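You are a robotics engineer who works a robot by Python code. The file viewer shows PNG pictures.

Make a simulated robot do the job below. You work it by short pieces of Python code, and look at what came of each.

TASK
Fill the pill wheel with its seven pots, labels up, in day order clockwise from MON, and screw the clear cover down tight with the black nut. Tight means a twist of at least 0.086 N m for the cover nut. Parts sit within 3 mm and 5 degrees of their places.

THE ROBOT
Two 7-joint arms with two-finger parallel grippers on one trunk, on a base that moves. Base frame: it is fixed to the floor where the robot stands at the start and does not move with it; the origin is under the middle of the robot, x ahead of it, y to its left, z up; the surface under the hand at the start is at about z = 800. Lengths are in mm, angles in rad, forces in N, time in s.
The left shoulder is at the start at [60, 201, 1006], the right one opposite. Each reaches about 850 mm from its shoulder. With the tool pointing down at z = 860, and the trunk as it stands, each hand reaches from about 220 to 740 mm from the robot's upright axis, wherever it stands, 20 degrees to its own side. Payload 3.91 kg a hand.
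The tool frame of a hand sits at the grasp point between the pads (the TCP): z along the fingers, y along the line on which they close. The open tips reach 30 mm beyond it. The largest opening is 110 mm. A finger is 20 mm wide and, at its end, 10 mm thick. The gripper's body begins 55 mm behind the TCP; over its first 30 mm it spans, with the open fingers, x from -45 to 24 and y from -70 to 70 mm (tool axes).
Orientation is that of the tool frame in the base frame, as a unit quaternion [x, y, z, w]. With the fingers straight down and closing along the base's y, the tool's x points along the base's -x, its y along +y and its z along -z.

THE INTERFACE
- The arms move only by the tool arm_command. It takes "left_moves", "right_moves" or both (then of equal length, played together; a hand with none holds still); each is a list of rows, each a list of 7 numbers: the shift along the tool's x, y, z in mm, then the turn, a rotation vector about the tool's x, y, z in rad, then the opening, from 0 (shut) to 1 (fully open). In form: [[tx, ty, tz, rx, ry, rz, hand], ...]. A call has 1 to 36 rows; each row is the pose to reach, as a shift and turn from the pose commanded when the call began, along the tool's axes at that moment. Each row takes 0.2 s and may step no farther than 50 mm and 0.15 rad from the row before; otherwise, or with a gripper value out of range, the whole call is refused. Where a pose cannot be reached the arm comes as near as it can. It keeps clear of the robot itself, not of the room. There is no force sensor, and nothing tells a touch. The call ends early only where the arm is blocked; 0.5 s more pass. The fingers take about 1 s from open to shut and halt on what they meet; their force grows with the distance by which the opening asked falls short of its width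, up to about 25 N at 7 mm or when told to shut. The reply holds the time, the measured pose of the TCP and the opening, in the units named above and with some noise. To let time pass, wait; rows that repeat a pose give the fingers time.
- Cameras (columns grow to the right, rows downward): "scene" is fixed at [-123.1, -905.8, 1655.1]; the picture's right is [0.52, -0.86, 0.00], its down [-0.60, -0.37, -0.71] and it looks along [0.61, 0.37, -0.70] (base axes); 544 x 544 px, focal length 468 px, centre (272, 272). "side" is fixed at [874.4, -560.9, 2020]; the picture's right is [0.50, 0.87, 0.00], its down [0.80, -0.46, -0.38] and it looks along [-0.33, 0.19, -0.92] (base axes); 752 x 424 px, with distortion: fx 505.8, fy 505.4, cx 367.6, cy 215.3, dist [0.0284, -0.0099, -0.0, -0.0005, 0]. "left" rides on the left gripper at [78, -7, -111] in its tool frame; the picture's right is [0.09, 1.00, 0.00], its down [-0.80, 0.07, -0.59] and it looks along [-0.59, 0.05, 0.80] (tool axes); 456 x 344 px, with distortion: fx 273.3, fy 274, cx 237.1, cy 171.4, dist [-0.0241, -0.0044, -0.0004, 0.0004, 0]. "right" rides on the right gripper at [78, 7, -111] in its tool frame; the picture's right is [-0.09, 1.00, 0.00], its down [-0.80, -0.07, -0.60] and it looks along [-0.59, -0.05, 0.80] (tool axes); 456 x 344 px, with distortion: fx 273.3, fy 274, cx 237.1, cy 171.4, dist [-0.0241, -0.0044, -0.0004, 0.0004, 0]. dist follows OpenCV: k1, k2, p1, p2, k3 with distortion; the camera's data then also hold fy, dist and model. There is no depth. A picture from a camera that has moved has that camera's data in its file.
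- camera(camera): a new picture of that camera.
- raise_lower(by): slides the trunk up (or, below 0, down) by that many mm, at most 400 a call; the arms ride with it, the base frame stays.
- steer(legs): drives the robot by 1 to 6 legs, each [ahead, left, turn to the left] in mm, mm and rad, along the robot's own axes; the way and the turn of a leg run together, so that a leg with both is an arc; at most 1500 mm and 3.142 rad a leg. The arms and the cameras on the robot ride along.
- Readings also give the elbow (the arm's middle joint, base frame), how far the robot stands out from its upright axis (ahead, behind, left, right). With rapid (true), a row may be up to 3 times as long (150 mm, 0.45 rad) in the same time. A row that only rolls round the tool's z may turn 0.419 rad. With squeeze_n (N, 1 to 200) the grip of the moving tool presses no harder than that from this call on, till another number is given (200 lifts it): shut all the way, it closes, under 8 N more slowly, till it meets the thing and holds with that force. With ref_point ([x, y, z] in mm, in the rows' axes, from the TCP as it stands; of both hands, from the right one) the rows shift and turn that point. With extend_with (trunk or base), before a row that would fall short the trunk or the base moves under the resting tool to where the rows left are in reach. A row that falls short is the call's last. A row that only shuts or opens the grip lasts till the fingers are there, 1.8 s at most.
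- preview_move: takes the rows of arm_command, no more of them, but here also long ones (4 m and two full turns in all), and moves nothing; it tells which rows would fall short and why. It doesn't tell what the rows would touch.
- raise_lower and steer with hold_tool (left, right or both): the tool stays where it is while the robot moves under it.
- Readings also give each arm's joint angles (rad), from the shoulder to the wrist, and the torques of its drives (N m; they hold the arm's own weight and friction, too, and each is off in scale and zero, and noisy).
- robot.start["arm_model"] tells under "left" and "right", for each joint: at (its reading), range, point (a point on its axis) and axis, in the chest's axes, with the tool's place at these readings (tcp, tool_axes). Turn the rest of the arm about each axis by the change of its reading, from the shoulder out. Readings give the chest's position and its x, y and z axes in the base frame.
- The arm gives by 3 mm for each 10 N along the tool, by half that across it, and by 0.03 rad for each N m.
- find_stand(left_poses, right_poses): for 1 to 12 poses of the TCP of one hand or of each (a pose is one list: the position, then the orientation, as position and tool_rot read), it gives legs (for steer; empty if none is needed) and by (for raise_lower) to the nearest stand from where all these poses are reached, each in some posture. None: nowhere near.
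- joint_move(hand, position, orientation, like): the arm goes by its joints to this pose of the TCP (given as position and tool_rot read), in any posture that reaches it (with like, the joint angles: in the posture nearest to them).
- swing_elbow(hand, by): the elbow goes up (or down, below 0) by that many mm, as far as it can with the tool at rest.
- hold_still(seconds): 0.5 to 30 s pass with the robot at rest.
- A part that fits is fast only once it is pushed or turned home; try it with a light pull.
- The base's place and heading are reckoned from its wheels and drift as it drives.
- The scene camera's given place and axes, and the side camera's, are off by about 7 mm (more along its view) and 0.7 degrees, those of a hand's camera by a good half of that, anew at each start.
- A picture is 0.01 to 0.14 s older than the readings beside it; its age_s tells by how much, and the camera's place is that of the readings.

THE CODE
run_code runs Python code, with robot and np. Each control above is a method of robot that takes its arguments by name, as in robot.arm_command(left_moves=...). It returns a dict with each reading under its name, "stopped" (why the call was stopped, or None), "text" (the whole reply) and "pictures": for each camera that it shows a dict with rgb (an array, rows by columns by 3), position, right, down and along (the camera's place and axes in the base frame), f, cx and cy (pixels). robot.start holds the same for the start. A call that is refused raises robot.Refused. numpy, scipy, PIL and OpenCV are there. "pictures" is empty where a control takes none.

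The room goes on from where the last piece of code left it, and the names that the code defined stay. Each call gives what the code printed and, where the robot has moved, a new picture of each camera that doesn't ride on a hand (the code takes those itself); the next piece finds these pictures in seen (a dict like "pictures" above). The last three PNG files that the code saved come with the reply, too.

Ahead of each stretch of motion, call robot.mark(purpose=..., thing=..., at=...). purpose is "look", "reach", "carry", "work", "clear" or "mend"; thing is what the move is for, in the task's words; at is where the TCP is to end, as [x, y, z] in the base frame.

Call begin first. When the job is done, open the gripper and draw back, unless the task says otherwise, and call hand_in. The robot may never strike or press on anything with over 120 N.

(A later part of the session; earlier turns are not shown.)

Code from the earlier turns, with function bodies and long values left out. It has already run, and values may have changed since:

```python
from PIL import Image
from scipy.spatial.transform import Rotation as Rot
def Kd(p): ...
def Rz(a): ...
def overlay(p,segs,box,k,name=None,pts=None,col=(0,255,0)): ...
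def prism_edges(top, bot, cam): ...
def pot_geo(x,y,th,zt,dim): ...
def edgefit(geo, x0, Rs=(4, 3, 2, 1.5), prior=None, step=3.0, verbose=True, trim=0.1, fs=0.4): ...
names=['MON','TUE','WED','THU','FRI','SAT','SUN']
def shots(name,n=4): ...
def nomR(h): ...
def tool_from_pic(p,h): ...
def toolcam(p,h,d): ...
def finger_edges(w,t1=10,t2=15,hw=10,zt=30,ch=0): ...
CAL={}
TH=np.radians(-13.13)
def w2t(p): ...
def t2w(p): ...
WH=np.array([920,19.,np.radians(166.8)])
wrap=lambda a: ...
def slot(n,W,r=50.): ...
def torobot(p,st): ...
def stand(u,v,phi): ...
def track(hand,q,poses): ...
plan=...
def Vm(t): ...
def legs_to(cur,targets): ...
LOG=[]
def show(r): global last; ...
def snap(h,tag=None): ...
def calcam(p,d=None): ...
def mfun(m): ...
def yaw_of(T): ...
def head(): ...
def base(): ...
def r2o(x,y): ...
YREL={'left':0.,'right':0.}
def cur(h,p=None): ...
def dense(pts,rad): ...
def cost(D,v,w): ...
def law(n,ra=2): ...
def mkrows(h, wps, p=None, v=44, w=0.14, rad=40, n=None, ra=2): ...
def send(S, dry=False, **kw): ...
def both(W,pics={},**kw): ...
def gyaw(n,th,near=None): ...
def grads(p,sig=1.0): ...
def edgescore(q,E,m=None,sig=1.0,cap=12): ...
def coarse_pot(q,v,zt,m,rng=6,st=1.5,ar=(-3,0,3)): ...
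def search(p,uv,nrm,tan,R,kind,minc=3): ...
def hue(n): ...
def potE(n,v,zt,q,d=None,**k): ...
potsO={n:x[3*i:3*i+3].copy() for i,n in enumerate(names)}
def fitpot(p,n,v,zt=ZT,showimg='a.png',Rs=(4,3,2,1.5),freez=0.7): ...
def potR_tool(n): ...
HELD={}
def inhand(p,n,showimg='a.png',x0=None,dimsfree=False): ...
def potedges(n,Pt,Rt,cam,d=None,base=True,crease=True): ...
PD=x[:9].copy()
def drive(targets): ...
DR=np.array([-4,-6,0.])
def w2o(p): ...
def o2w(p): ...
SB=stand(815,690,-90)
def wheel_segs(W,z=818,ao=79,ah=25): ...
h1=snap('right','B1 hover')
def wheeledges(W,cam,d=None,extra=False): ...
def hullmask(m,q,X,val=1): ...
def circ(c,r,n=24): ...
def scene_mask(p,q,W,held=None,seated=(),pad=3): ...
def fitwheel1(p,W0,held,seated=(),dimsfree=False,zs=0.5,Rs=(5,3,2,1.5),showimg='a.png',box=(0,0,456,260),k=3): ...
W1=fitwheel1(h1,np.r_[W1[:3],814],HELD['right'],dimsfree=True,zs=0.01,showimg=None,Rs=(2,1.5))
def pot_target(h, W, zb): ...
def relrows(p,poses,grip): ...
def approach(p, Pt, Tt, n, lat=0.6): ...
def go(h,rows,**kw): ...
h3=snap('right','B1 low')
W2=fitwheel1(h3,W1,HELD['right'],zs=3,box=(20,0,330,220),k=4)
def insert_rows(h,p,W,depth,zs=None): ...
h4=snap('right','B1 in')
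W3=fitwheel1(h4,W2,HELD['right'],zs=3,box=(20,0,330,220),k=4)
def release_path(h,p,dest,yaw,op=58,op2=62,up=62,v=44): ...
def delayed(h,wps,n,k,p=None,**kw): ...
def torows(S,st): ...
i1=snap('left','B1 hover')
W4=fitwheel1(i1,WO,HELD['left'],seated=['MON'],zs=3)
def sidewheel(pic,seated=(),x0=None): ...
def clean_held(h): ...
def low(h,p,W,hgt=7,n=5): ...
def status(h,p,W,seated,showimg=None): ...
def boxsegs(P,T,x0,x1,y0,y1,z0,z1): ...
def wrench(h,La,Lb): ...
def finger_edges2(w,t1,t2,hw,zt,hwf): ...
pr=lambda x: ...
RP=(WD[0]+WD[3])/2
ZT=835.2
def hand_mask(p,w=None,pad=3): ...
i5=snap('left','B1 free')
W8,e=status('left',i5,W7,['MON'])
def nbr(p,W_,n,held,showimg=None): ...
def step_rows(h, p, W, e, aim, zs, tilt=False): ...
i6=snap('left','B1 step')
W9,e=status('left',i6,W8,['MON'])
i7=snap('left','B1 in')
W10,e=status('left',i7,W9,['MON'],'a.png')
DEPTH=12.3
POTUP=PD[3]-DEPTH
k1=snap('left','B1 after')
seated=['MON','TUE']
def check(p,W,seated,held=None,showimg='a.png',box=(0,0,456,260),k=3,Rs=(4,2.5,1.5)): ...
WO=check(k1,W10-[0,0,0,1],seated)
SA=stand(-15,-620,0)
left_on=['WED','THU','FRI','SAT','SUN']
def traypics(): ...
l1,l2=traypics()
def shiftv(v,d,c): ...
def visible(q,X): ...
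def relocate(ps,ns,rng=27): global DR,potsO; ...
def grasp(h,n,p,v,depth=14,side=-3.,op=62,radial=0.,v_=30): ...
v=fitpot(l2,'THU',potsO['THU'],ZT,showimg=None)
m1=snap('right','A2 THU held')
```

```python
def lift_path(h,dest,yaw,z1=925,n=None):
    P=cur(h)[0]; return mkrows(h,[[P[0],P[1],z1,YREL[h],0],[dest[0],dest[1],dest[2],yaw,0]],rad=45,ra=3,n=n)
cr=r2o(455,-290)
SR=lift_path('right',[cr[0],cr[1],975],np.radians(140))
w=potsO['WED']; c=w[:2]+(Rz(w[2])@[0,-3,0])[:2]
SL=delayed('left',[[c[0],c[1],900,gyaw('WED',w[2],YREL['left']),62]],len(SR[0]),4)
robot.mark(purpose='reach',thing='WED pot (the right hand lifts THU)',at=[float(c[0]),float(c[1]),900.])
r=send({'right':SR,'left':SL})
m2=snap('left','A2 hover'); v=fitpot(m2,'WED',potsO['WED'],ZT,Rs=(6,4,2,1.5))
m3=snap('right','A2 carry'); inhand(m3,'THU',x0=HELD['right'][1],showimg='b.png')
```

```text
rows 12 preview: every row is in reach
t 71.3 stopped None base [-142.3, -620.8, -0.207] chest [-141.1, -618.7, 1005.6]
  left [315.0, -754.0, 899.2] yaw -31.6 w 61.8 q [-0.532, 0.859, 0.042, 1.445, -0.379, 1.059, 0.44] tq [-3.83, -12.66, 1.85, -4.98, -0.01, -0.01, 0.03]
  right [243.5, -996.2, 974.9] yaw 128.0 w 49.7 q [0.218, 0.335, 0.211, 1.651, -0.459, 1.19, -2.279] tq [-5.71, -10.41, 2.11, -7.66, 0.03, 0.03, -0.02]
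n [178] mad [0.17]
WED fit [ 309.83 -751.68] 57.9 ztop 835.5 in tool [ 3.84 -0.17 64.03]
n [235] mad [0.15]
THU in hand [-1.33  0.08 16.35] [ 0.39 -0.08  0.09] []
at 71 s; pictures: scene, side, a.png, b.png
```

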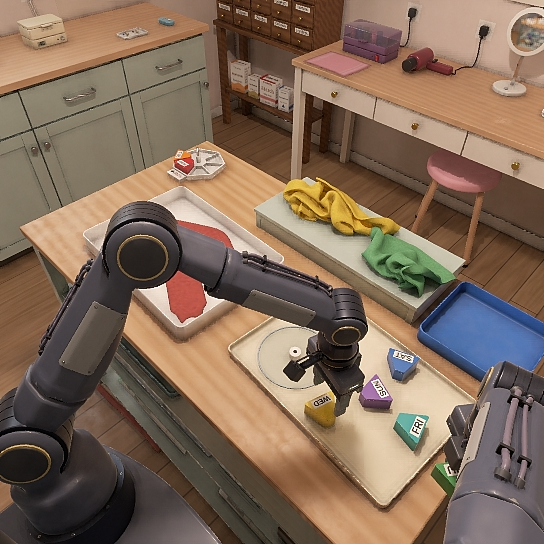

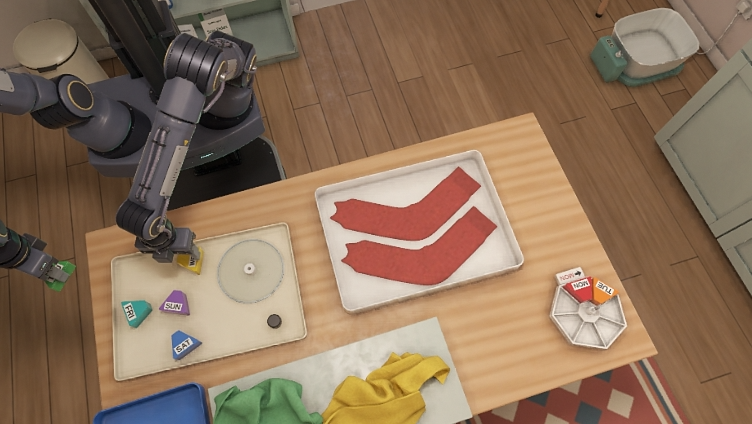

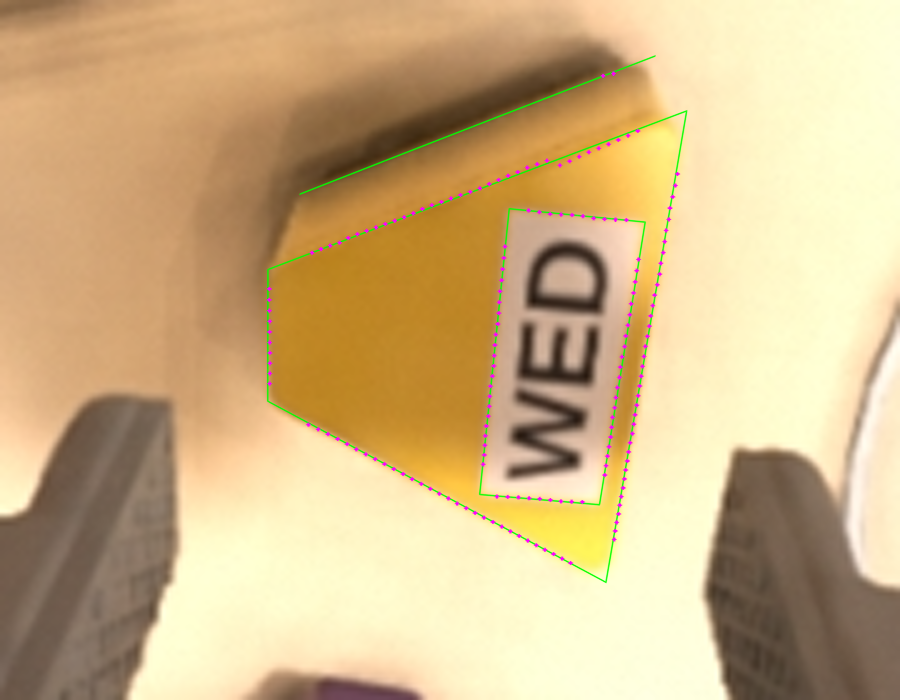

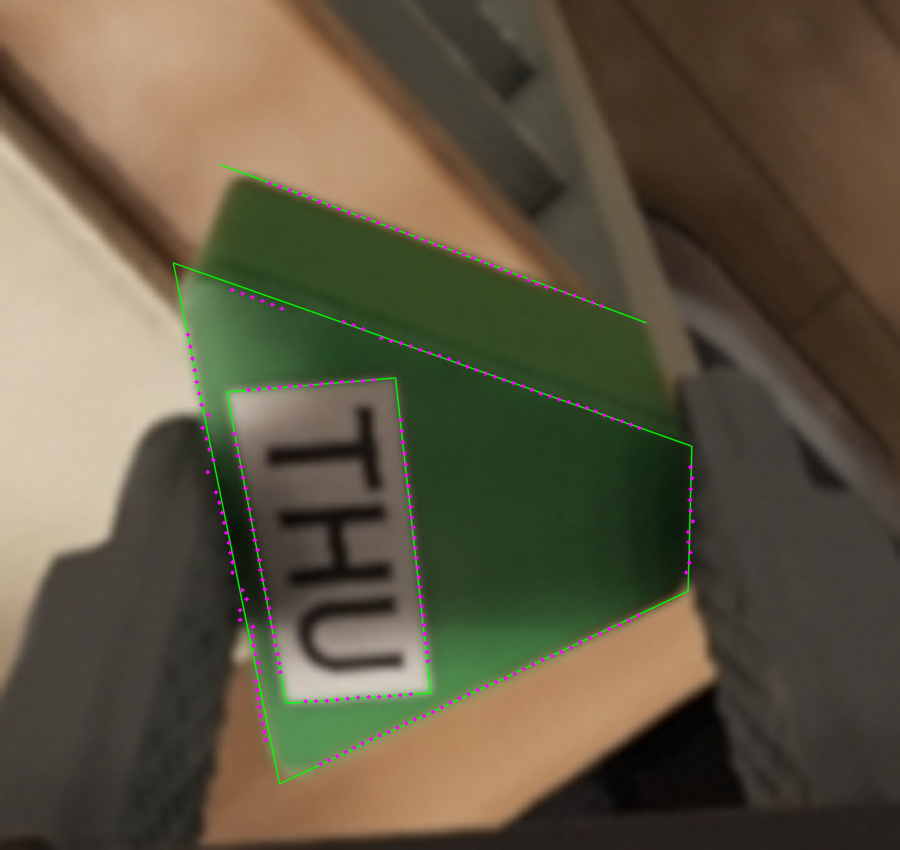

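```python
r=grasp('left','WED',m2,v,v_=22)
m4=snap('left','A2 WED held'); x=inhand(m4,'WED',x0=[3,0,16,0,0,0],showimg='a.png')
```

```text
rows 6 preview: every row is in reach
t 73.8 stopped None base [-142.3, -620.8, -0.207] chest [-141.1, -618.7, 1005.6]
  left [315.1, -751.5, 853.0] yaw -32.3 w 49.8 q [-0.513, 0.934, 0.024, 1.485, -0.4, 0.941, 0.447] tq [-3.4, -12.53, 1.85, -4.26, 0.02, 0.06, -0.04]
  right [243.8, -996.5, 974.9] yaw 128.0 w 49.7 q [0.218, 0.337, 0.211, 1.651, -0.459, 1.192, -2.281] tq [-5.58, -10.71, 2.08, -7.24, 0.03, -0.06, 0.03]
n [216] mad [0.2]
WED in hand [ 4.01 -0.2  15.97] [ 0.26 -0.14 -0.06] []
at 74 s; pictures: scene, side, a.png
```

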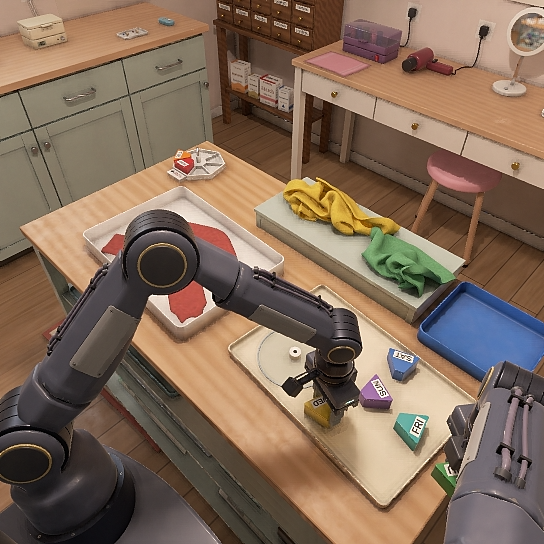

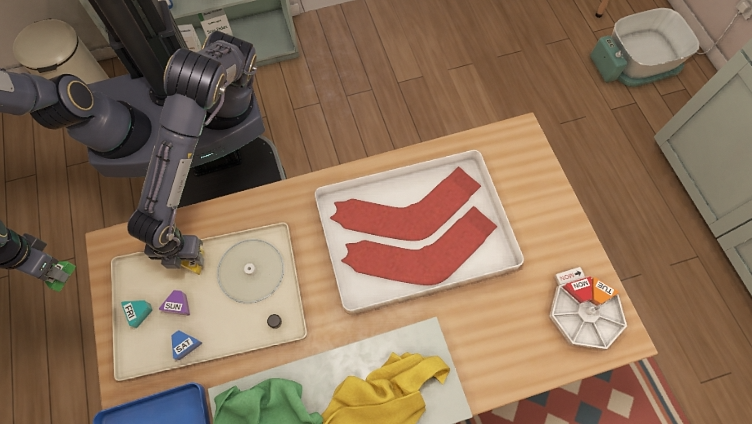

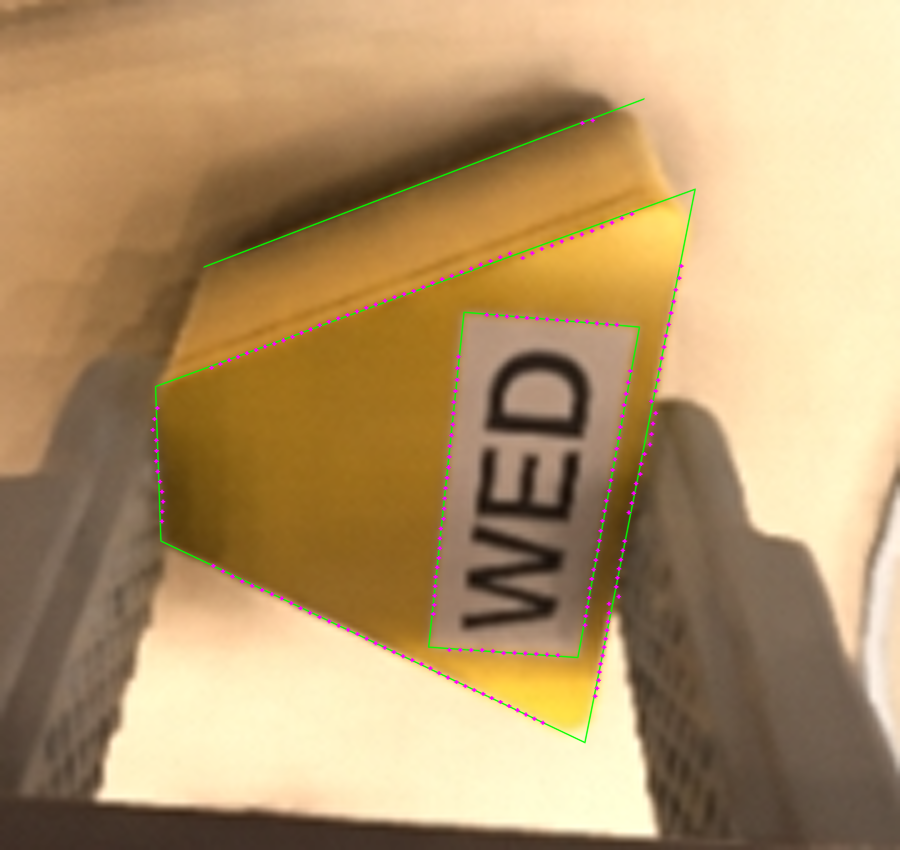

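```python
def tiltfit(p,W,held,seated):
    q0=calcam(p); mf=mfun(scene_mask(p,q0,W,held,seated))
    def g(x):
        q=calcam(p,CAL[p['hand']]+np.r_[0,0,0,x[4],x[5],0]); return [(q,wheeledges(x[:4],q['position']),mf)]
    x,info=edgefit(g,np.r_[W[:4],0,0],Rs=(4,2.5,1.5),step=2.5,verbose=False)
    print(p['hand'],p['tag'],'extra tilt',np.degrees(x[4:6]),'sd',np.degrees(info['sd'][4:6]),'mad',np.median(abs(info['rs'][0])).round(2),x[:2],x[3].round(1))
HM=('MON',np.array([3.3,-0.1,19.9,0,np.radians(-1.5),0])); HT=('TUE',np.array([1.4,0.1,10.8,0,0,0]))
for p,W_ in((h1,W1),(h3,W2),(h4,W3)): tiltfit(p,np.r_[W_[0]+0.3,W_[1]-1,W_[2],W_[3]+3],HM,[])
for p,W_ in((i1,W4+[1,1,0,2.5]),(i5,W8),(i6,W9),(i7,W10)): tiltfit(p,W_,HT,['MON'])
tiltfit(k1,WO,None,['MON','TUE'])
def slot_robot(n,SB=SB): return torobot(slot(n,WH,RP),SB)
def slot_yaw(n,near,SB=SB):
    y=wrap(slot_robot(n,SB)[2]-plan[n][1]*np.pi/2); return near+wrap(y-near)
sr=slot_robot('WED'); print(sr,np.degrees(slot_yaw('WED',1.3)))
cl=r2o(sr[0],sr[1]); cr=r2o(455,-170)
SL=lift_path('left',[cl[0],cl[1],960],slot_yaw('WED',1.3),z1=920)
SR=delayed('right',[[cr[0],cr[1],965,np.radians(172),0]],len(SL[0]),4)
robot.mark(purpose='carry',thing='WED and THU pots',at=[float(cl[0]),float(cl[1]),960.])
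r=send({'right':SR,'left':SL})
m5=snap('left','A2 carry'); inhand(m5,'WED',x0=HELD['left'][1],showimg=None)
m6=snap('right','A2 carry'); inhand(m6,'THU',x0=HELD['right'][1],showimg=None)
```

```text
right B1 hover extra tilt [ 0.01 -0.04] sd [0.15 0.11] mad 0.09 [915.26  12.93] 817.4
right B1 low extra tilt [-0.1   0.08] sd [0.07 0.07] mad 0.11 [915.63  12.3 ] 817.0
right B1 in extra tilt [-0.11 -0.02] sd [0.07 0.07] mad 0.14 [915.99  12.19] 819.4
left B1 hover extra tilt [ 0.14 -0.32] sd [0.15 0.11] mad 0.11 [914.31  10.93] 816.4
left B1 free extra tilt [-0.07 -0.18] sd [0.1  0.07] mad 0.12 [915.05  10.8 ] 817.7
left B1 step extra tilt [-0.12 -0.09] sd [0.12 0.07] mad 0.15 [915.02  10.17] 818.0
left B1 in extra tilt [-0.31 -0.35] sd [0.12 0.08] mad 0.18 [915.56   9.01] 820.1
left B1 after extra tilt [-0.61 -0.64] sd [0.25 0.23] mad 0.13 [916.86   7.46] 819.8
[413.66  87.84   2.92] 77.07285714285716
rows 16 preview: every row is in reach
t 77.5 stopped None base [-142.3, -620.8, -0.207] chest [-140.7, -619.3, 1005.6]
  left [280.9, -619.6, 960.5] yaw 65.3 w 49.8 q [-0.75, 0.48, -0.41, 1.794, -0.166, 1.044, 1.81] tq [-2.45, -7.74, 1.08, -5.3, -0.04, 0.02, -0.05]
  right [268.5, -877.3, 964.8] yaw 160.2 w 49.7 q [0.054, 0.445, 0.361, 1.7, -0.534, 1.182, -2.477] tq [-5.62, -10.79, 2.39, -6.9, 0.09, -0.15, 0.0]
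n [251] mad [0.17]
WED in hand [ 3.9  -0.15 16.3 ] [ 0.2  -0.24 -0.18] []
n [239] mad [0.16]
THU in hand [-1.48  0.07 16.5 ] [ 0.13  0.17 -0.13] []
at 77 s; pictures: scene, side
```

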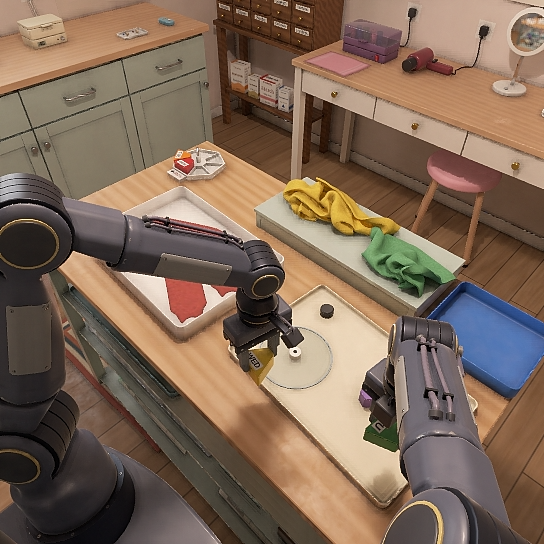

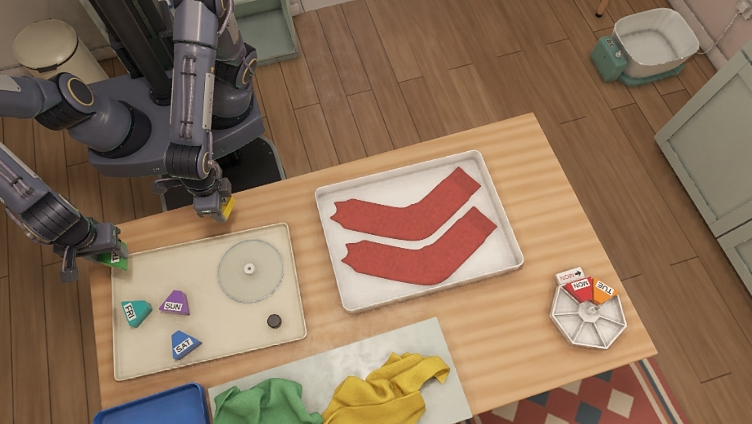

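```python
WH=np.array([920,18,np.radians(166.25)])
def to_wheel(thing):
    m=w2o(WH)
    robot.mark(purpose='carry',thing=thing,at=[float(m[0]),float(m[1]),960.])
    r=drive([w2o(stand(-31,342,0)),w2o(stand(329,702,-90)),w2o(SB)])
    print('aim',w2o(SB),'got',base(),w2t(o2w(base())))
def wheel_all(W,q,seated):
    E=wheeledges(W,q['position'])
    for n in seated: E+=potE(n,slot(n,W,RP),W[3]+POTUP,q,base=False)
    return E
def find_wheel(p,seated,held,rng=30,W0=None,showimg='a.png'):
    global DR
    W0=np.r_[w2o(WH),817.5] if W0 is None else W0; q=calcam(p); grads(p,2.0)
    m=scene_mask(p,q,W0+[1e4,0,0,0],held)
    def sc_(dx,dy):
        W=W0+[dx,dy,0,0]; E=wheeledges(W,q['position'])[1::6]+wheeledges(W,q['position'])[0::6]
        for n in seated: E+=potE(n,slot(n,W,RP),W[3]+POTUP,q,base=False)
        return edgescore(q,E,m,2.0,8)
    best=max((sc_(dx,dy),dx,dy) for dx in np.arange(-rng,rng+1,3.) for dy in np.arange(-rng,rng+1,3.))
    W=W0+[best[1],best[2],0,0]
    W=fitwheel2(p,W,held,seated,Rs=(5,3,2),showimg=None); W=fitwheel2(p,W,held,seated,Rs=(2,1.5),showimg=showimg)
    d=W[:3]-W0[:3]; print('coarse',best[1:],'shift',d[:2],np.degrees(d[2]).round(2))
    return W
def fitwheel2(p,W0,held,seated,Rs=(4,2.5,1.5),showimg=None,zs=3):
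    # the wheel's own edges, and the seated pots (each free by about 1 mm)
    q=calcam(p); m1_=mfun(scene_mask(p,q,W0,held,seated)); m2_=mfun(scene_mask(p,q,W0,held))
    k=len(seated)
    def g(x):
        out=[(q,wheeledges(x[:4],q['position']),m1_)]; E=[]
        for i,n in enumerate(seated):
            v=slot(n,x,RP); v[:2]+=(Rz(v[2])@np.r_[x[4+3*i:6+3*i],0])[:2]; v[2]+=x[6+3*i]
            E+=potE(n,v,x[3]+POTUP,q,base=False,crease=False)
        if k: out.append((q,E,m2_))
        return out
    def pr(x):
        o=[(x[3]-W0[3])/zs*0.3]
        for i,n in enumerate(seated):
            a=x[4+3*i:7+3*i]; o+=[a[0]/0.8*0.4,a[1]/0.8*0.4,a[2]/0.015*0.4]
        return np.array(o)
    x,info=edgefit(g,np.r_[W0[:4],np.zeros(3*k)],Rs=Rs,step=2.5,prior=pr,verbose=False)
    print('wheel',x[:2],np.degrees(x[2]).round(2),x[3].round(1),'n',[len(r_) for r_ in info['rs']],'mad',[np.median(abs(r_)).round(2) for r_ in info['rs'] if len(r_)],{n:(x[4+3*i:6+3*i].round(1).tolist()) for i,n in enumerate(seated)})
    if showimg: overlay(q,[(e[0],e[1]) for G in g(x) for e in G[1] if e[2]],(0,0,456,260),3,showimg,pts=np.vstack([m_[2] for m_ in info['M']]))
    global OFFS; OFFS={n:x[4+3*i:7+3*i] for i,n in enumerate(seated)}
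    return x[:4]
def update_DR(W):
    global DR
    a=W[2]-WH[2]; DR=np.r_[W[:2]-(Rz(a)@[WH[0],WH[1],0])[:2],a]; print('DR',DR[:2],np.degrees(a).round(2),'stand',w2t(o2w(base())),np.degrees(o2w(base())[2]-TH).round(1))
to_wheel('WED and THU pots to the pill wheel')
n1=snap('left','B2'); n2=snap('right','B2')
WO=find_wheel(n1,seated,HELD['left']); update_DR(WO)
inhand(n1,'WED',x0=HELD['left'][1],showimg='b.png')
```

```text
[[-30.26 982.27  -0.03]
 [ -0.   565.49  -1.57]
 [ 12.   486.     0.  ]]
t 89.0 stopped None base [951.3, 485.5, -1.803] chest [944.5, 483.6, 1005.5]
  left [930.8, 62.8, 960.3] yaw -26.3 w 49.8 q [-0.749, 0.48, -0.41, 1.794, -0.166, 1.044, 1.808] tq [-3.18, -7.46, 0.67, -5.26, -0.13, -0.03, 0.08]
  right [673.5, 80.5, 965.3] yaw 68.6 w 49.7 q [0.054, 0.445, 0.361, 1.698, -0.534, 1.182, -2.477] tq [-5.96, -11.41, 2.36, -6.99, 0.08, -0.15, 0.0]
aim [948.2  488.33  -1.8 ] got [944.5  483.6   -1.81] [812.5  684.54]
wheel [903.1   16.89] 165.61 816.7 n [224, 76] mad [np.float64(0.13), np.float64(0.09)] {'MON': [-0.0, -0.2], 'TUE': [0.5, -1.1]}
wheel [903.1   16.89] 165.61 816.7 n [225, 76] mad [np.float64(0.13), np.float64(0.09)] {'MON': [-0.0, -0.2], 'TUE': [0.5, -1.1]}
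coarse (np.float64(-12.0), np.float64(-3.0)) shift [-12.5   -2.76] -0.37
DR [-17.04   9.13] -0.64 stand [821.   689.67] -89.7
n [250] mad [0.23]
WED in hand [ 4.04 -0.17 16.09] [ 0.22 -0.41 -0.09] []
at 89 s; pictures: scene, side, a.png, b.png
```

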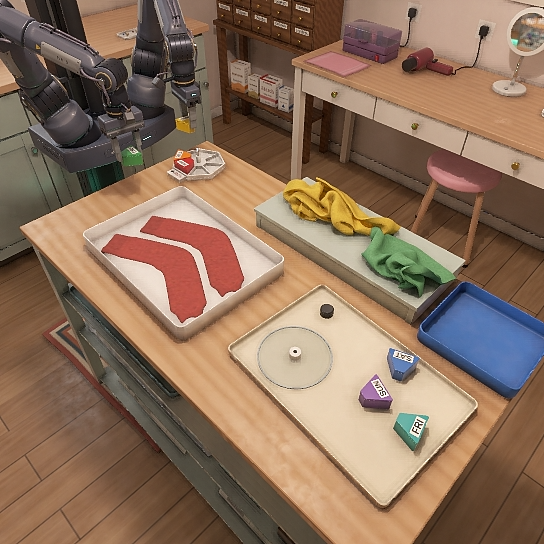

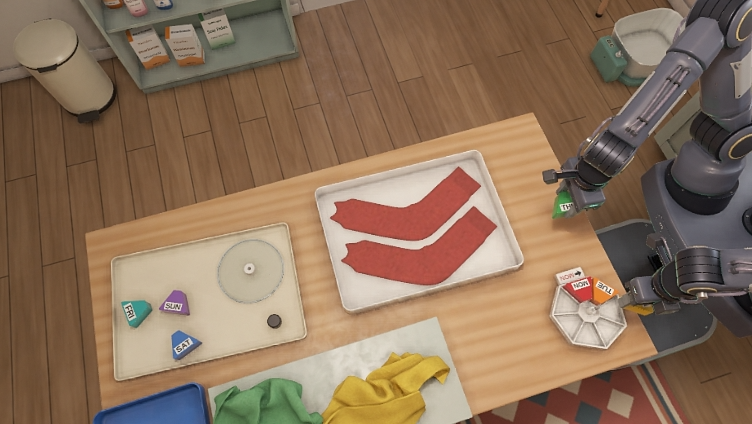

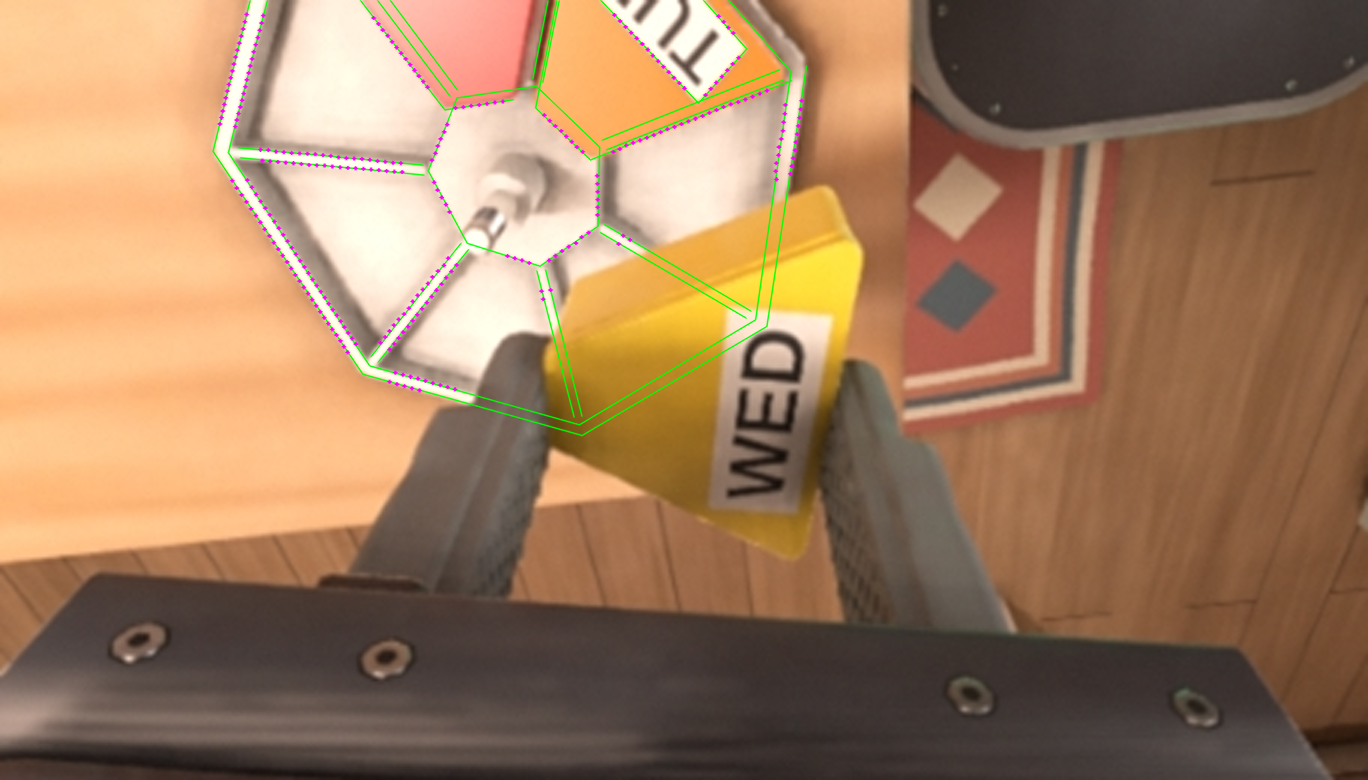

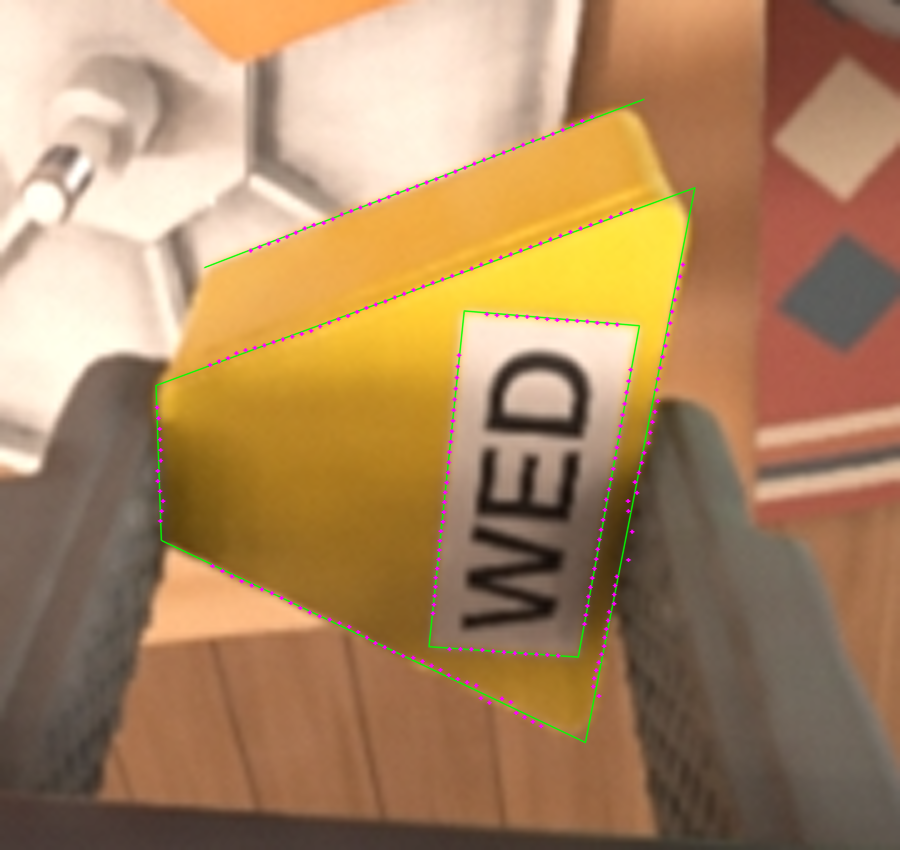

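```python
def clean_held(h,xs=None):
    n,y=HELD[h]; y=y.copy() if xs is None else np.mean(xs,0)
    b=y[:3]+Rot.from_rotvec(y[3:6]).as_matrix()@[0,0,PD[3]]
    y[0]=0.5*(y[0]+b[0]); y[1]*=0.5; y[3]=0; y[4]=0; y[5]*=0.5; HELD[h]=(n,y); print(HELD[h])
def status(h,p,W,seated,showimg=None):
    W_=fitwheel2(p,W,HELD[h],seated,showimg=None,Rs=(5,3)); W_=fitwheel2(p,W_,HELD[h],seated,showimg=showimg,Rs=(2,1.5))
    n,y=HELD[h]
    Rp=p['T']@Rot.from_rotvec(y[3:6]).as_matrix()@potR_tool(n); b=p['P']+p['T']@y[:3]+Rp@[0,0,-PD[3]]
    v=slot(n,W_,RP); e=Rz(-v[2])@(b-np.r_[v[:2],W_[3]])
    print('pot bottom vs pocket: outward %.2f, sideways %.2f, height %.2f; turn'%tuple(e),np.degrees(Rot.from_matrix(Rz(-v[2])@Rp).as_rotvec()))
    for k in seated:
        if (names.index(k)-names.index(n))%7 in(1,6):
            u=slot(k,W_,RP); u[:2]+=(Rz(u[2])@np.r_[OFFS[k][:2],0])[:2]
            t,_=pot_geo(*u,W_[3]+POTUP+PD[8],[*PD[:3],POTUP]); c=(t-p['P'])@p['T']; print('   ',k,'inner corner in tool',c[np.argmin(abs(c[:,0]))])
    return W_,e
def low(h,p,W,hgt=6,n=6,side=-0.5):
    Pt,Tt=pot_target(h,W,W[3]+hgt); Pt=Pt+Rz(slot(HELD[h][0],W)[2])@[0.2,side,0]
    rows=relrows(p,approach(p,Pt,Tt,n,0.5),0); print(np.array(rows[-1])*[1,1,1,57.3,57.3,57.3,1])
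    robot.mark(purpose='carry',thing=HELD[h][0]+' pot into its pocket',at=[float(Pt[0]),float(Pt[1]),float(Pt[2]-hgt-DEPTH)])
    return go(h,rows)
clean_held('left',[inhand(p,'WED',x0=HELD['left'][1],showimg=None) for p in(m4,m5,n1)])
r=low('left',n1,WO)
n3=snap('left','B2 low'); W1_,e=status('left',n3,WO,seated,'a.png')
```

```text
n [216] mad [0.2]
WED in hand [ 4.   -0.19 15.97] [ 0.26 -0.15 -0.06] []
n [251] mad [0.17]
WED in hand [ 3.9  -0.15 16.3 ] [ 0.2  -0.24 -0.18] []
n [250] mad [0.23]
WED in hand [ 4.04 -0.17 16.09] [ 0.22 -0.41 -0.09] []
('WED', array([ 3.9 , -0.09, 16.12,  0.  ,  0.  , -0.  ]))
[ 0.73 -3.65 86.51  0.36  0.26  0.77  0.  ]
t 90.6 stopped None base [951.1, 485.5, -1.803] chest [944.8, 483.5, 1005.5]
  left [929.6, 60.2, 872.5] yaw -26.8 w 49.8 q [-0.663, 0.646, -0.394, 1.887, -0.14, 0.768, 1.772] tq [-2.8, -9.41, 0.68, -4.38, 0.05, -0.11, -0.05]
  right [673.9, 80.5, 965.5] yaw 68.6 w 49.7 q [0.054, 0.445, 0.361, 1.7, -0.534, 1.182, -2.477] tq [-6.11, -11.14, 2.29, -6.97, 0.0, -0.09, 0.02]
wheel [902.38  16.96] 165.69 817.4 n [276, 147] mad [np.float64(0.15), np.float64(0.08)] {'MON': [0.2, -0.4], 'TUE': [0.7, 0.0]}
wheel [902.4   16.91] 165.69 817.4 n [276, 136] mad [np.float64(0.14), np.float64(0.06)] {'MON': [0.2, -0.4], 'TUE': [0.7, 0.1]}
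pot bottom vs pocket: outward 0.24, sideways -0.56, height 4.97; turn [-0.04 -0.    0.29]
    TUE inner corner in tool [ 18.82 -27.43  32.33]
at 91 s; pictures: scene, side, a.png
```

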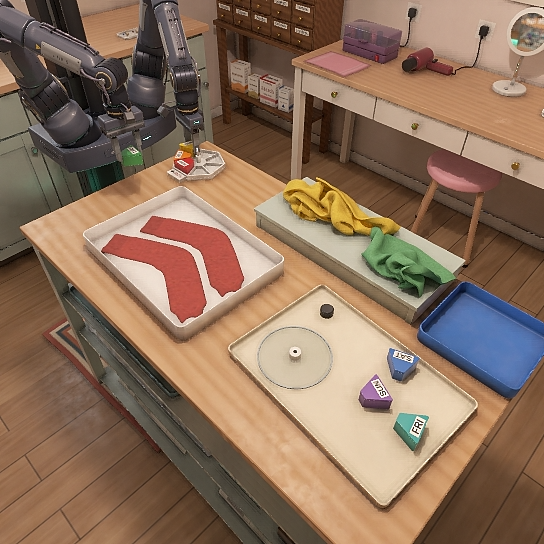

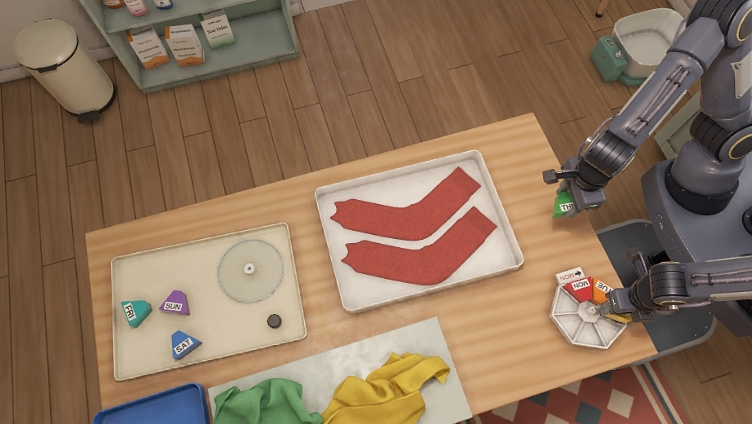

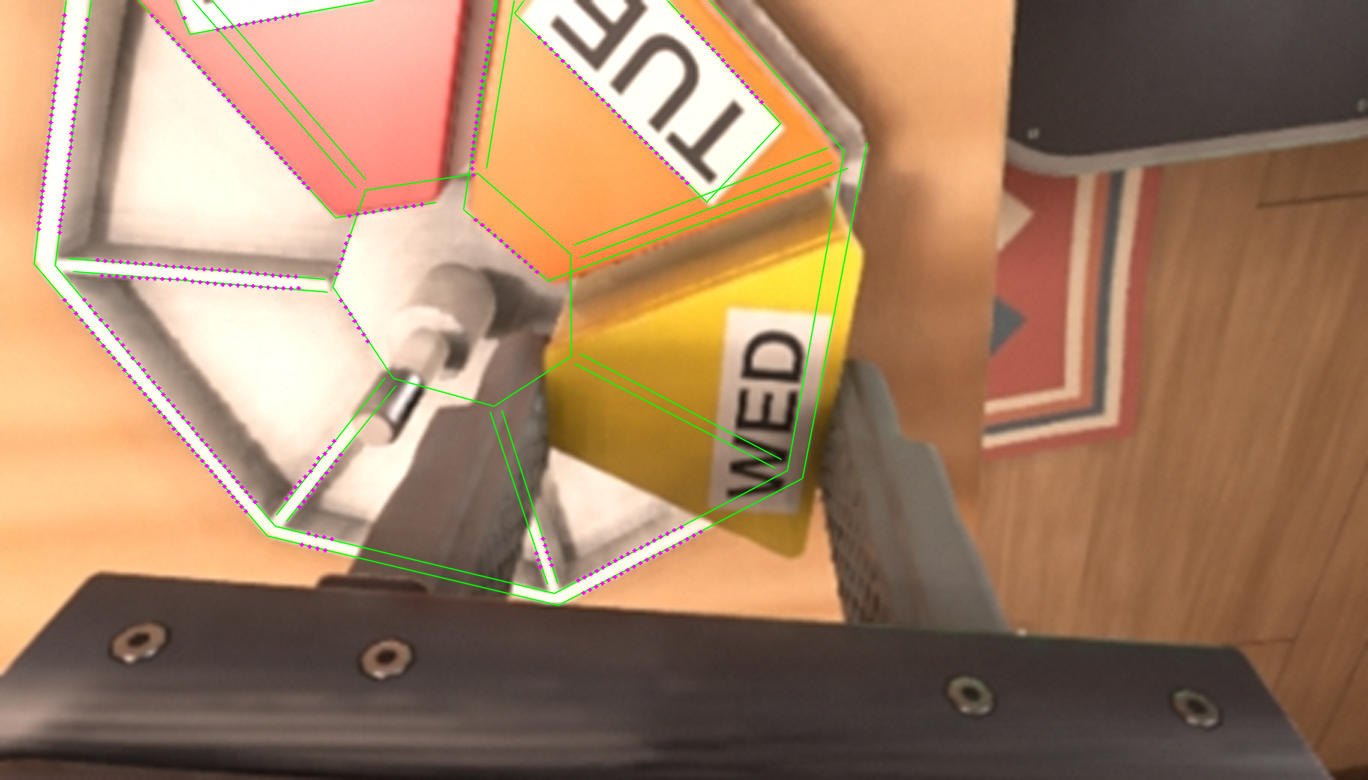

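```python
def seat(h,p,W,e,aim=(0,0),press=1.0):
    zs=[max(e[2]-2.0,1.5),0,-4,-8.5,-11.8,-DEPTH-press]
    r=go(h,step_rows(h,p,W,e,aim,zs,tilt=True)); print(wrench(h,LOG[-2],LOG[-1])[:2]); return r
r=seat('left',n3,W1_,e)
n4=snap('left','B2 in'); W2_,e=status('left',n4,W1_,seated,'a.png')
```

```text
t 91.9 stopped None base [951.1, 485.5, -1.803] chest [944.7, 483.7, 1005.6]
  left [928.5, 58.2, 856.2] yaw -27.4 w 49.8 q [-0.642, 0.684, -0.387, 1.894, -0.134, 0.721, 1.758] tq [-2.8, -7.85, 0.77, -3.6, -0.04, -0.35, 0.04]
  right [673.8, 80.6, 965.6] yaw 68.6 w 49.7 q [0.054, 0.445, 0.361, 1.7, -0.534, 1.182, -2.477] tq [-6.02, -11.05, 2.35, -6.77, 0.03, -0.16, 0.02]
(array([-1.37, -0.41, -4.69]), array([-0.36,  0.47,  0.09]))
wheel [901.76  15.56] 165.79 818.0 n [225, 164] mad [np.float64(0.17), np.float64(0.08)] {'MON': [-0.1, -0.6], 'TUE': [0.6, -1.1]}
wheel [901.76  15.61] 165.8 818.0 n [219, 165] mad [np.float64(0.16), np.float64(0.08)] {'MON': [-0.1, -0.6], 'TUE': [0.5, -1.1]}
pot bottom vs pocket: outward -0.25, sideways -0.54, height -12.17; turn [ 0.2  -0.02 -0.43]
    TUE inner corner in tool [ 17.65 -26.21  15.25]
at 92 s; pictures: scene, side, a.png
```

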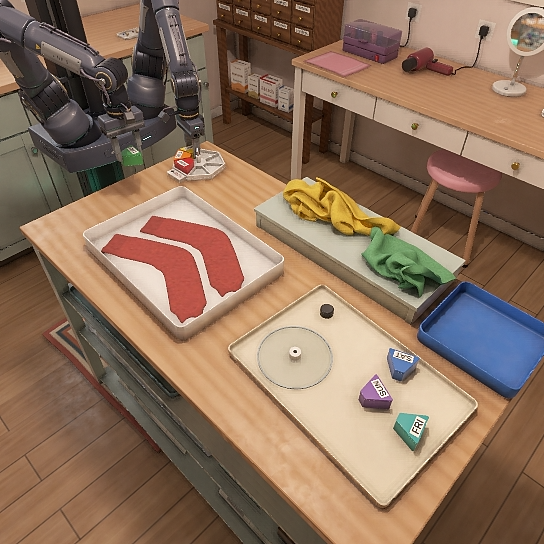

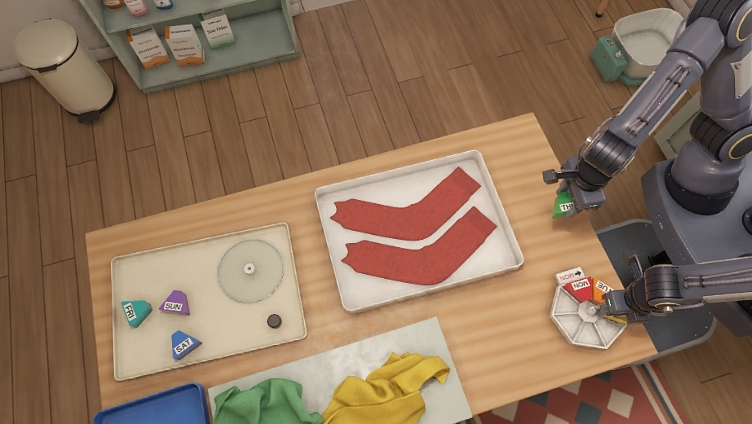

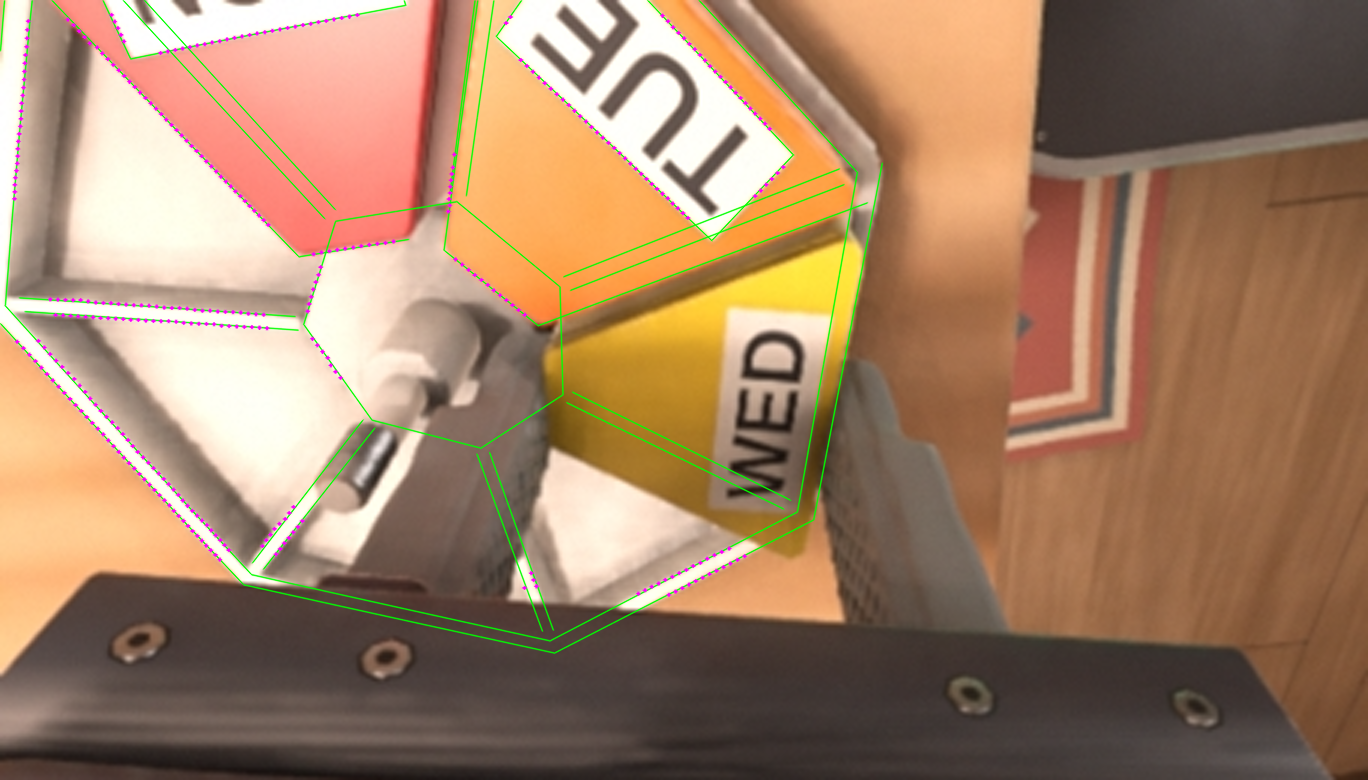

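```python
seated=['MON','TUE','WED']; WO=W1_.copy()
def hover_xy(h,W):
    Pt,Tt=pot_target(h,W,W[3]); return Pt[:2]
clean_held('right',[inhand(p,'THU',x0=HELD['right'][1],showimg=None) for p in(m1,m3,m6,n2)])
cl=r2o(440,335)
SL=release_path('left',n4,[cl[0],cl[1],985],np.radians(-5),op=57,op2=57)
t=hover_xy('right',WO); y=gyaw('THU',slot('THU',WO)[2],np.radians(200)); print(np.degrees(y))
SR=delayed('right',[[t[0],t[1],940,y,0]],len(SL[0]),5)
n_=max(len(SL[0]),len(SR[0]))
for i in range(n_):
    a=SL[0][min(i,len(SL[0])-1)];b=SR[0][min(i,len(SR[0])-1)]; print(i,np.linalg.norm(a[:2]-b[:2]).round(),np.degrees(a[3]).round(),a[2].round(),b[2].round(),end=' | ')
robot.mark(purpose='carry',thing='THU pot over its pocket (the left hand lets go of WED)',at=[float(t[0]),float(t[1]),940.])
r=send({'right':SR,'left':SL})
n5=snap('right','B2 hover'); WO=find_wheel(n5,seated,HELD['right'],rng=6,W0=WO)
```

```text
n [229] mad [0.11]
THU in hand [-1.11  0.12 16.08] [ 0.45 -0.11  0.11] []
n [235] mad [0.15]
THU in hand [-1.33  0.08 16.35] [ 0.39 -0.08  0.09] []
n [239] mad [0.16]
THU in hand [-1.48  0.07 16.5 ] [ 0.13  0.17 -0.13] []
n [227] mad [0.22]
THU in hand [-0.9   0.3  14.89] [-0.5  -0.39 -0.1 ] []
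('THU', array([-1.23,  0.07, 15.96,  0.  ,  0.  , -0.  ]))
204.70710920698085
0 256.0 76.0 856.0 966.0 | 1 256.0 76.0 870.0 966.0 | 2 256.0 76.0 899.0 966.0 | 3 263.0 73.0 939.0 966.0 | 4 287.0 65.0 948.0 966.0 | 5 299.0 58.0 952.0 965.0 | 6 300.0 50.0 956.0 962.0 | 7 288.0 42.0 960.0 959.0 | 8 277.0 34.0 965.0 956.0 | 9 266.0 26.0 969.0 953.0 | 10 255.0 18.0 973.0 950.0 | 11 243.0 11.0 977.0 946.0 | 12 232.0 3.0 981.0 943.0 | 13 225.0 -2.0 984.0 941.0 | 14 221.0 -5.0 985.0 940.0 | rows 15 preview: every row is in reach
t 96.4 stopped None base [951.1, 485.5, -1.803] chest [946.7, 483.9, 1006.3]
  left [1169.4, -19.9, 985.4] yaw -108.3 w 57.0 q [-0.087, 0.279, -0.309, 1.648, -0.283, 1.169, -0.188] tq [-2.87, -7.67, 1.53, -5.36, -0.02, -0.14, 0.08]
  right [952.8, 27.0, 942.0] yaw 101.4 w 49.7 q [-0.447, 0.953, 0.497, 1.312, -0.667, 1.3, -2.47] tq [-6.92, -15.68, 2.86, -6.32, 0.07, -0.13, -0.01]
wheel [901.56  19.2 ] 165.44 818.0 n [221, 84] mad [np.float64(0.1), np.float64(0.22)] {'MON': [-0.0, -0.4], 'TUE': [-0.0, -0.3], 'WED': [0.0, 0.0]}
wheel [901.5   19.16] 165.52 817.8 n [242, 84] mad [np.float64(0.13), np.float64(0.23)] {'MON': [0.1, -0.6], 'TUE': [0.1, -0.4], 'WED': [0.0, 0.0]}
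coarse (np.float64(0.0), np.float64(0.0)) shift [-0.9   2.24] -0.16
at 96 s; pictures: scene, side, a.png
```

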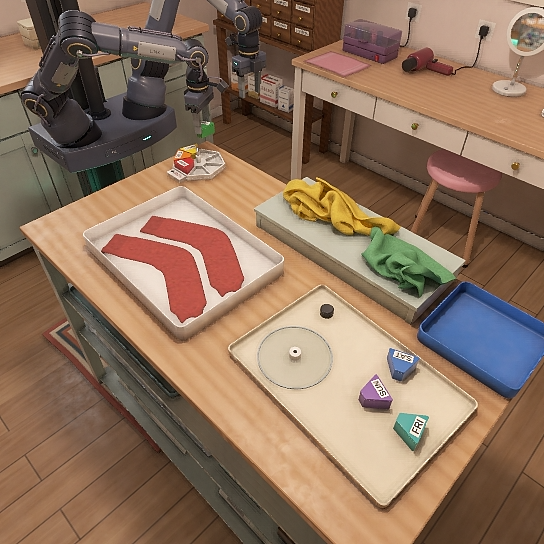

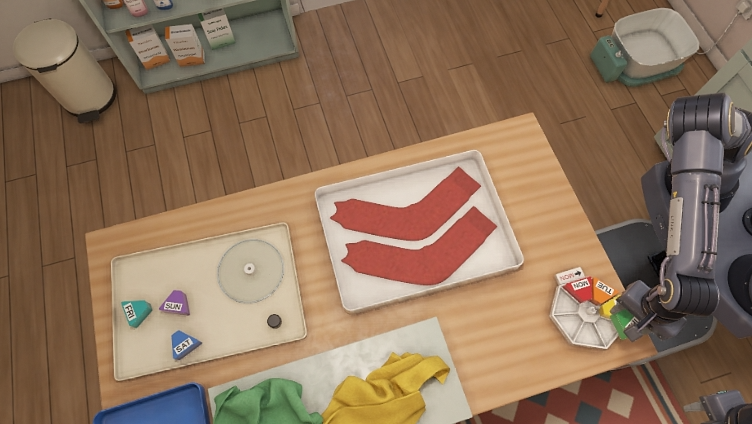

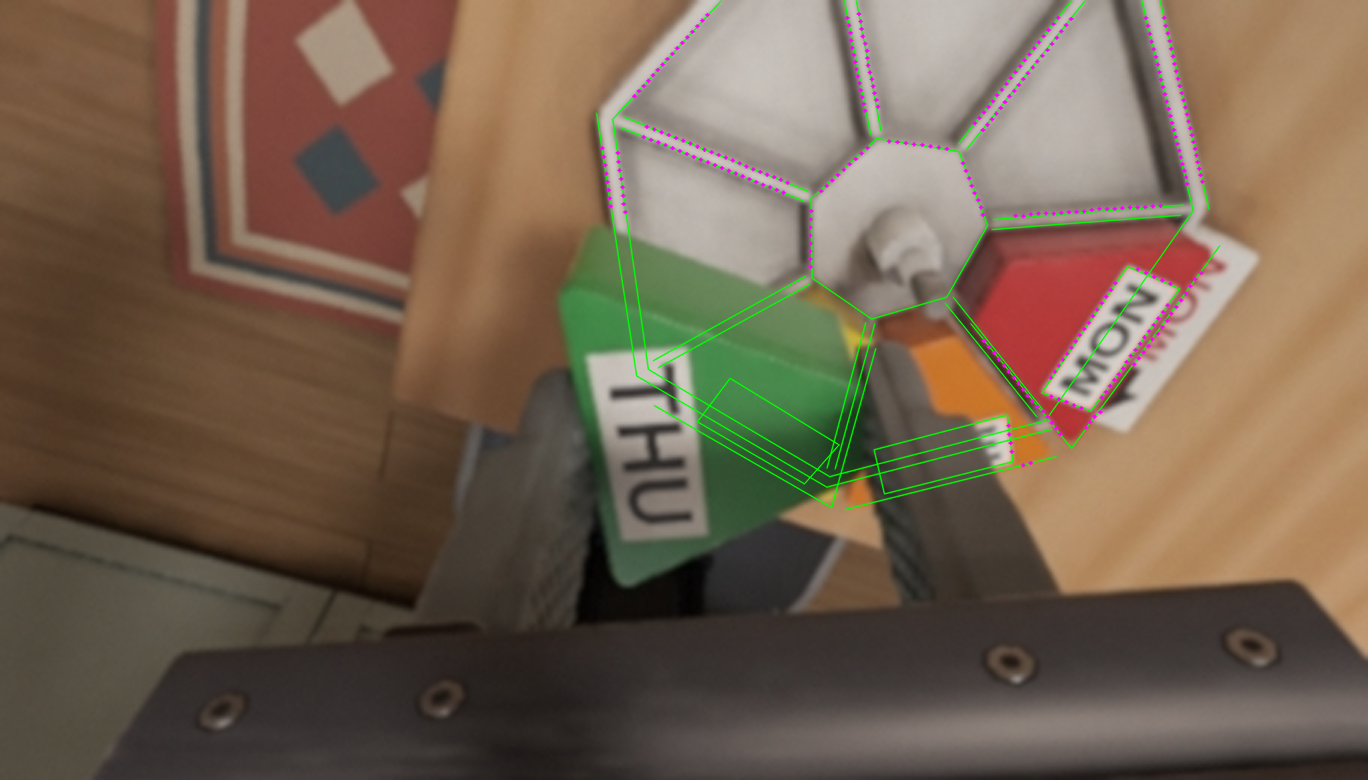

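```python
clean_held('right',[inhand(p,'THU',x0=HELD['right'][1],showimg=None) for p in(m1,m3,m6,n5)])
r=low('right',n5,WO,hgt=6.5,n=5)
n6=snap('right','B2 low'); W1_,e=status('right',n6,WO,seated,'a.png')
```

```text
n [229] mad [0.11]
THU in hand [-1.11  0.12 16.08] [ 0.45 -0.11  0.11] []
n [235] mad [0.15]
THU in hand [-1.33  0.08 16.35] [ 0.39 -0.08  0.09] []
n [239] mad [0.16]
THU in hand [-1.48  0.07 16.5 ] [ 0.13  0.17 -0.13] []
n [228] mad [0.25]
THU in hand [-1.14  0.16 15.83] [ 0.02 -0.11 -0.13] []
('THU', array([-1.27,  0.05, 16.19,  0.  ,  0.  , -0.  ]))
[ 0.98  0.09 67.37 -0.09  0.1   0.18  0.  ]
t 97.8 stopped None base [951.1, 485.5, -1.803] chest [946.7, 483.8, 1006.3]
  left [1169.1, -19.4, 985.4] yaw -108.3 w 57.0 q [-0.089, 0.278, -0.309, 1.651, -0.283, 1.168, -0.187] tq [-2.75, -7.86, 1.79, -5.14, -0.03, -0.04, -0.01]
  right [951.6, 24.7, 873.6] yaw 101.4 w 49.7 q [-0.426, 1.045, 0.452, 1.375, -0.724, 1.152, -2.433] tq [-7.7, -15.66, 2.92, -6.32, 0.06, 0.03, -0.01]
wheel [901.46  18.03] 165.47 818.0 n [310, 132] mad [np.float64(0.22), np.float64(0.2)] {'MON': [0.1, -0.6], 'TUE': [-0.0, -0.4], 'WED': [-0.5, 0.1]}
wheel [901.49  18.05] 165.46 818.0 n [310, 133] mad [np.float64(0.21), np.float64(0.18)] {'MON': [0.1, -0.6], 'TUE': [-0.0, -0.4], 'WED': [-0.5, 0.1]}
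pot bottom vs pocket: outward 0.74, sideways -1.31, height 5.90; turn [ 0.   -0.07  0.32]
    WED inner corner in tool [-15.98  28.59  33.31]
at 98 s; pictures: scene, side, a.png
```

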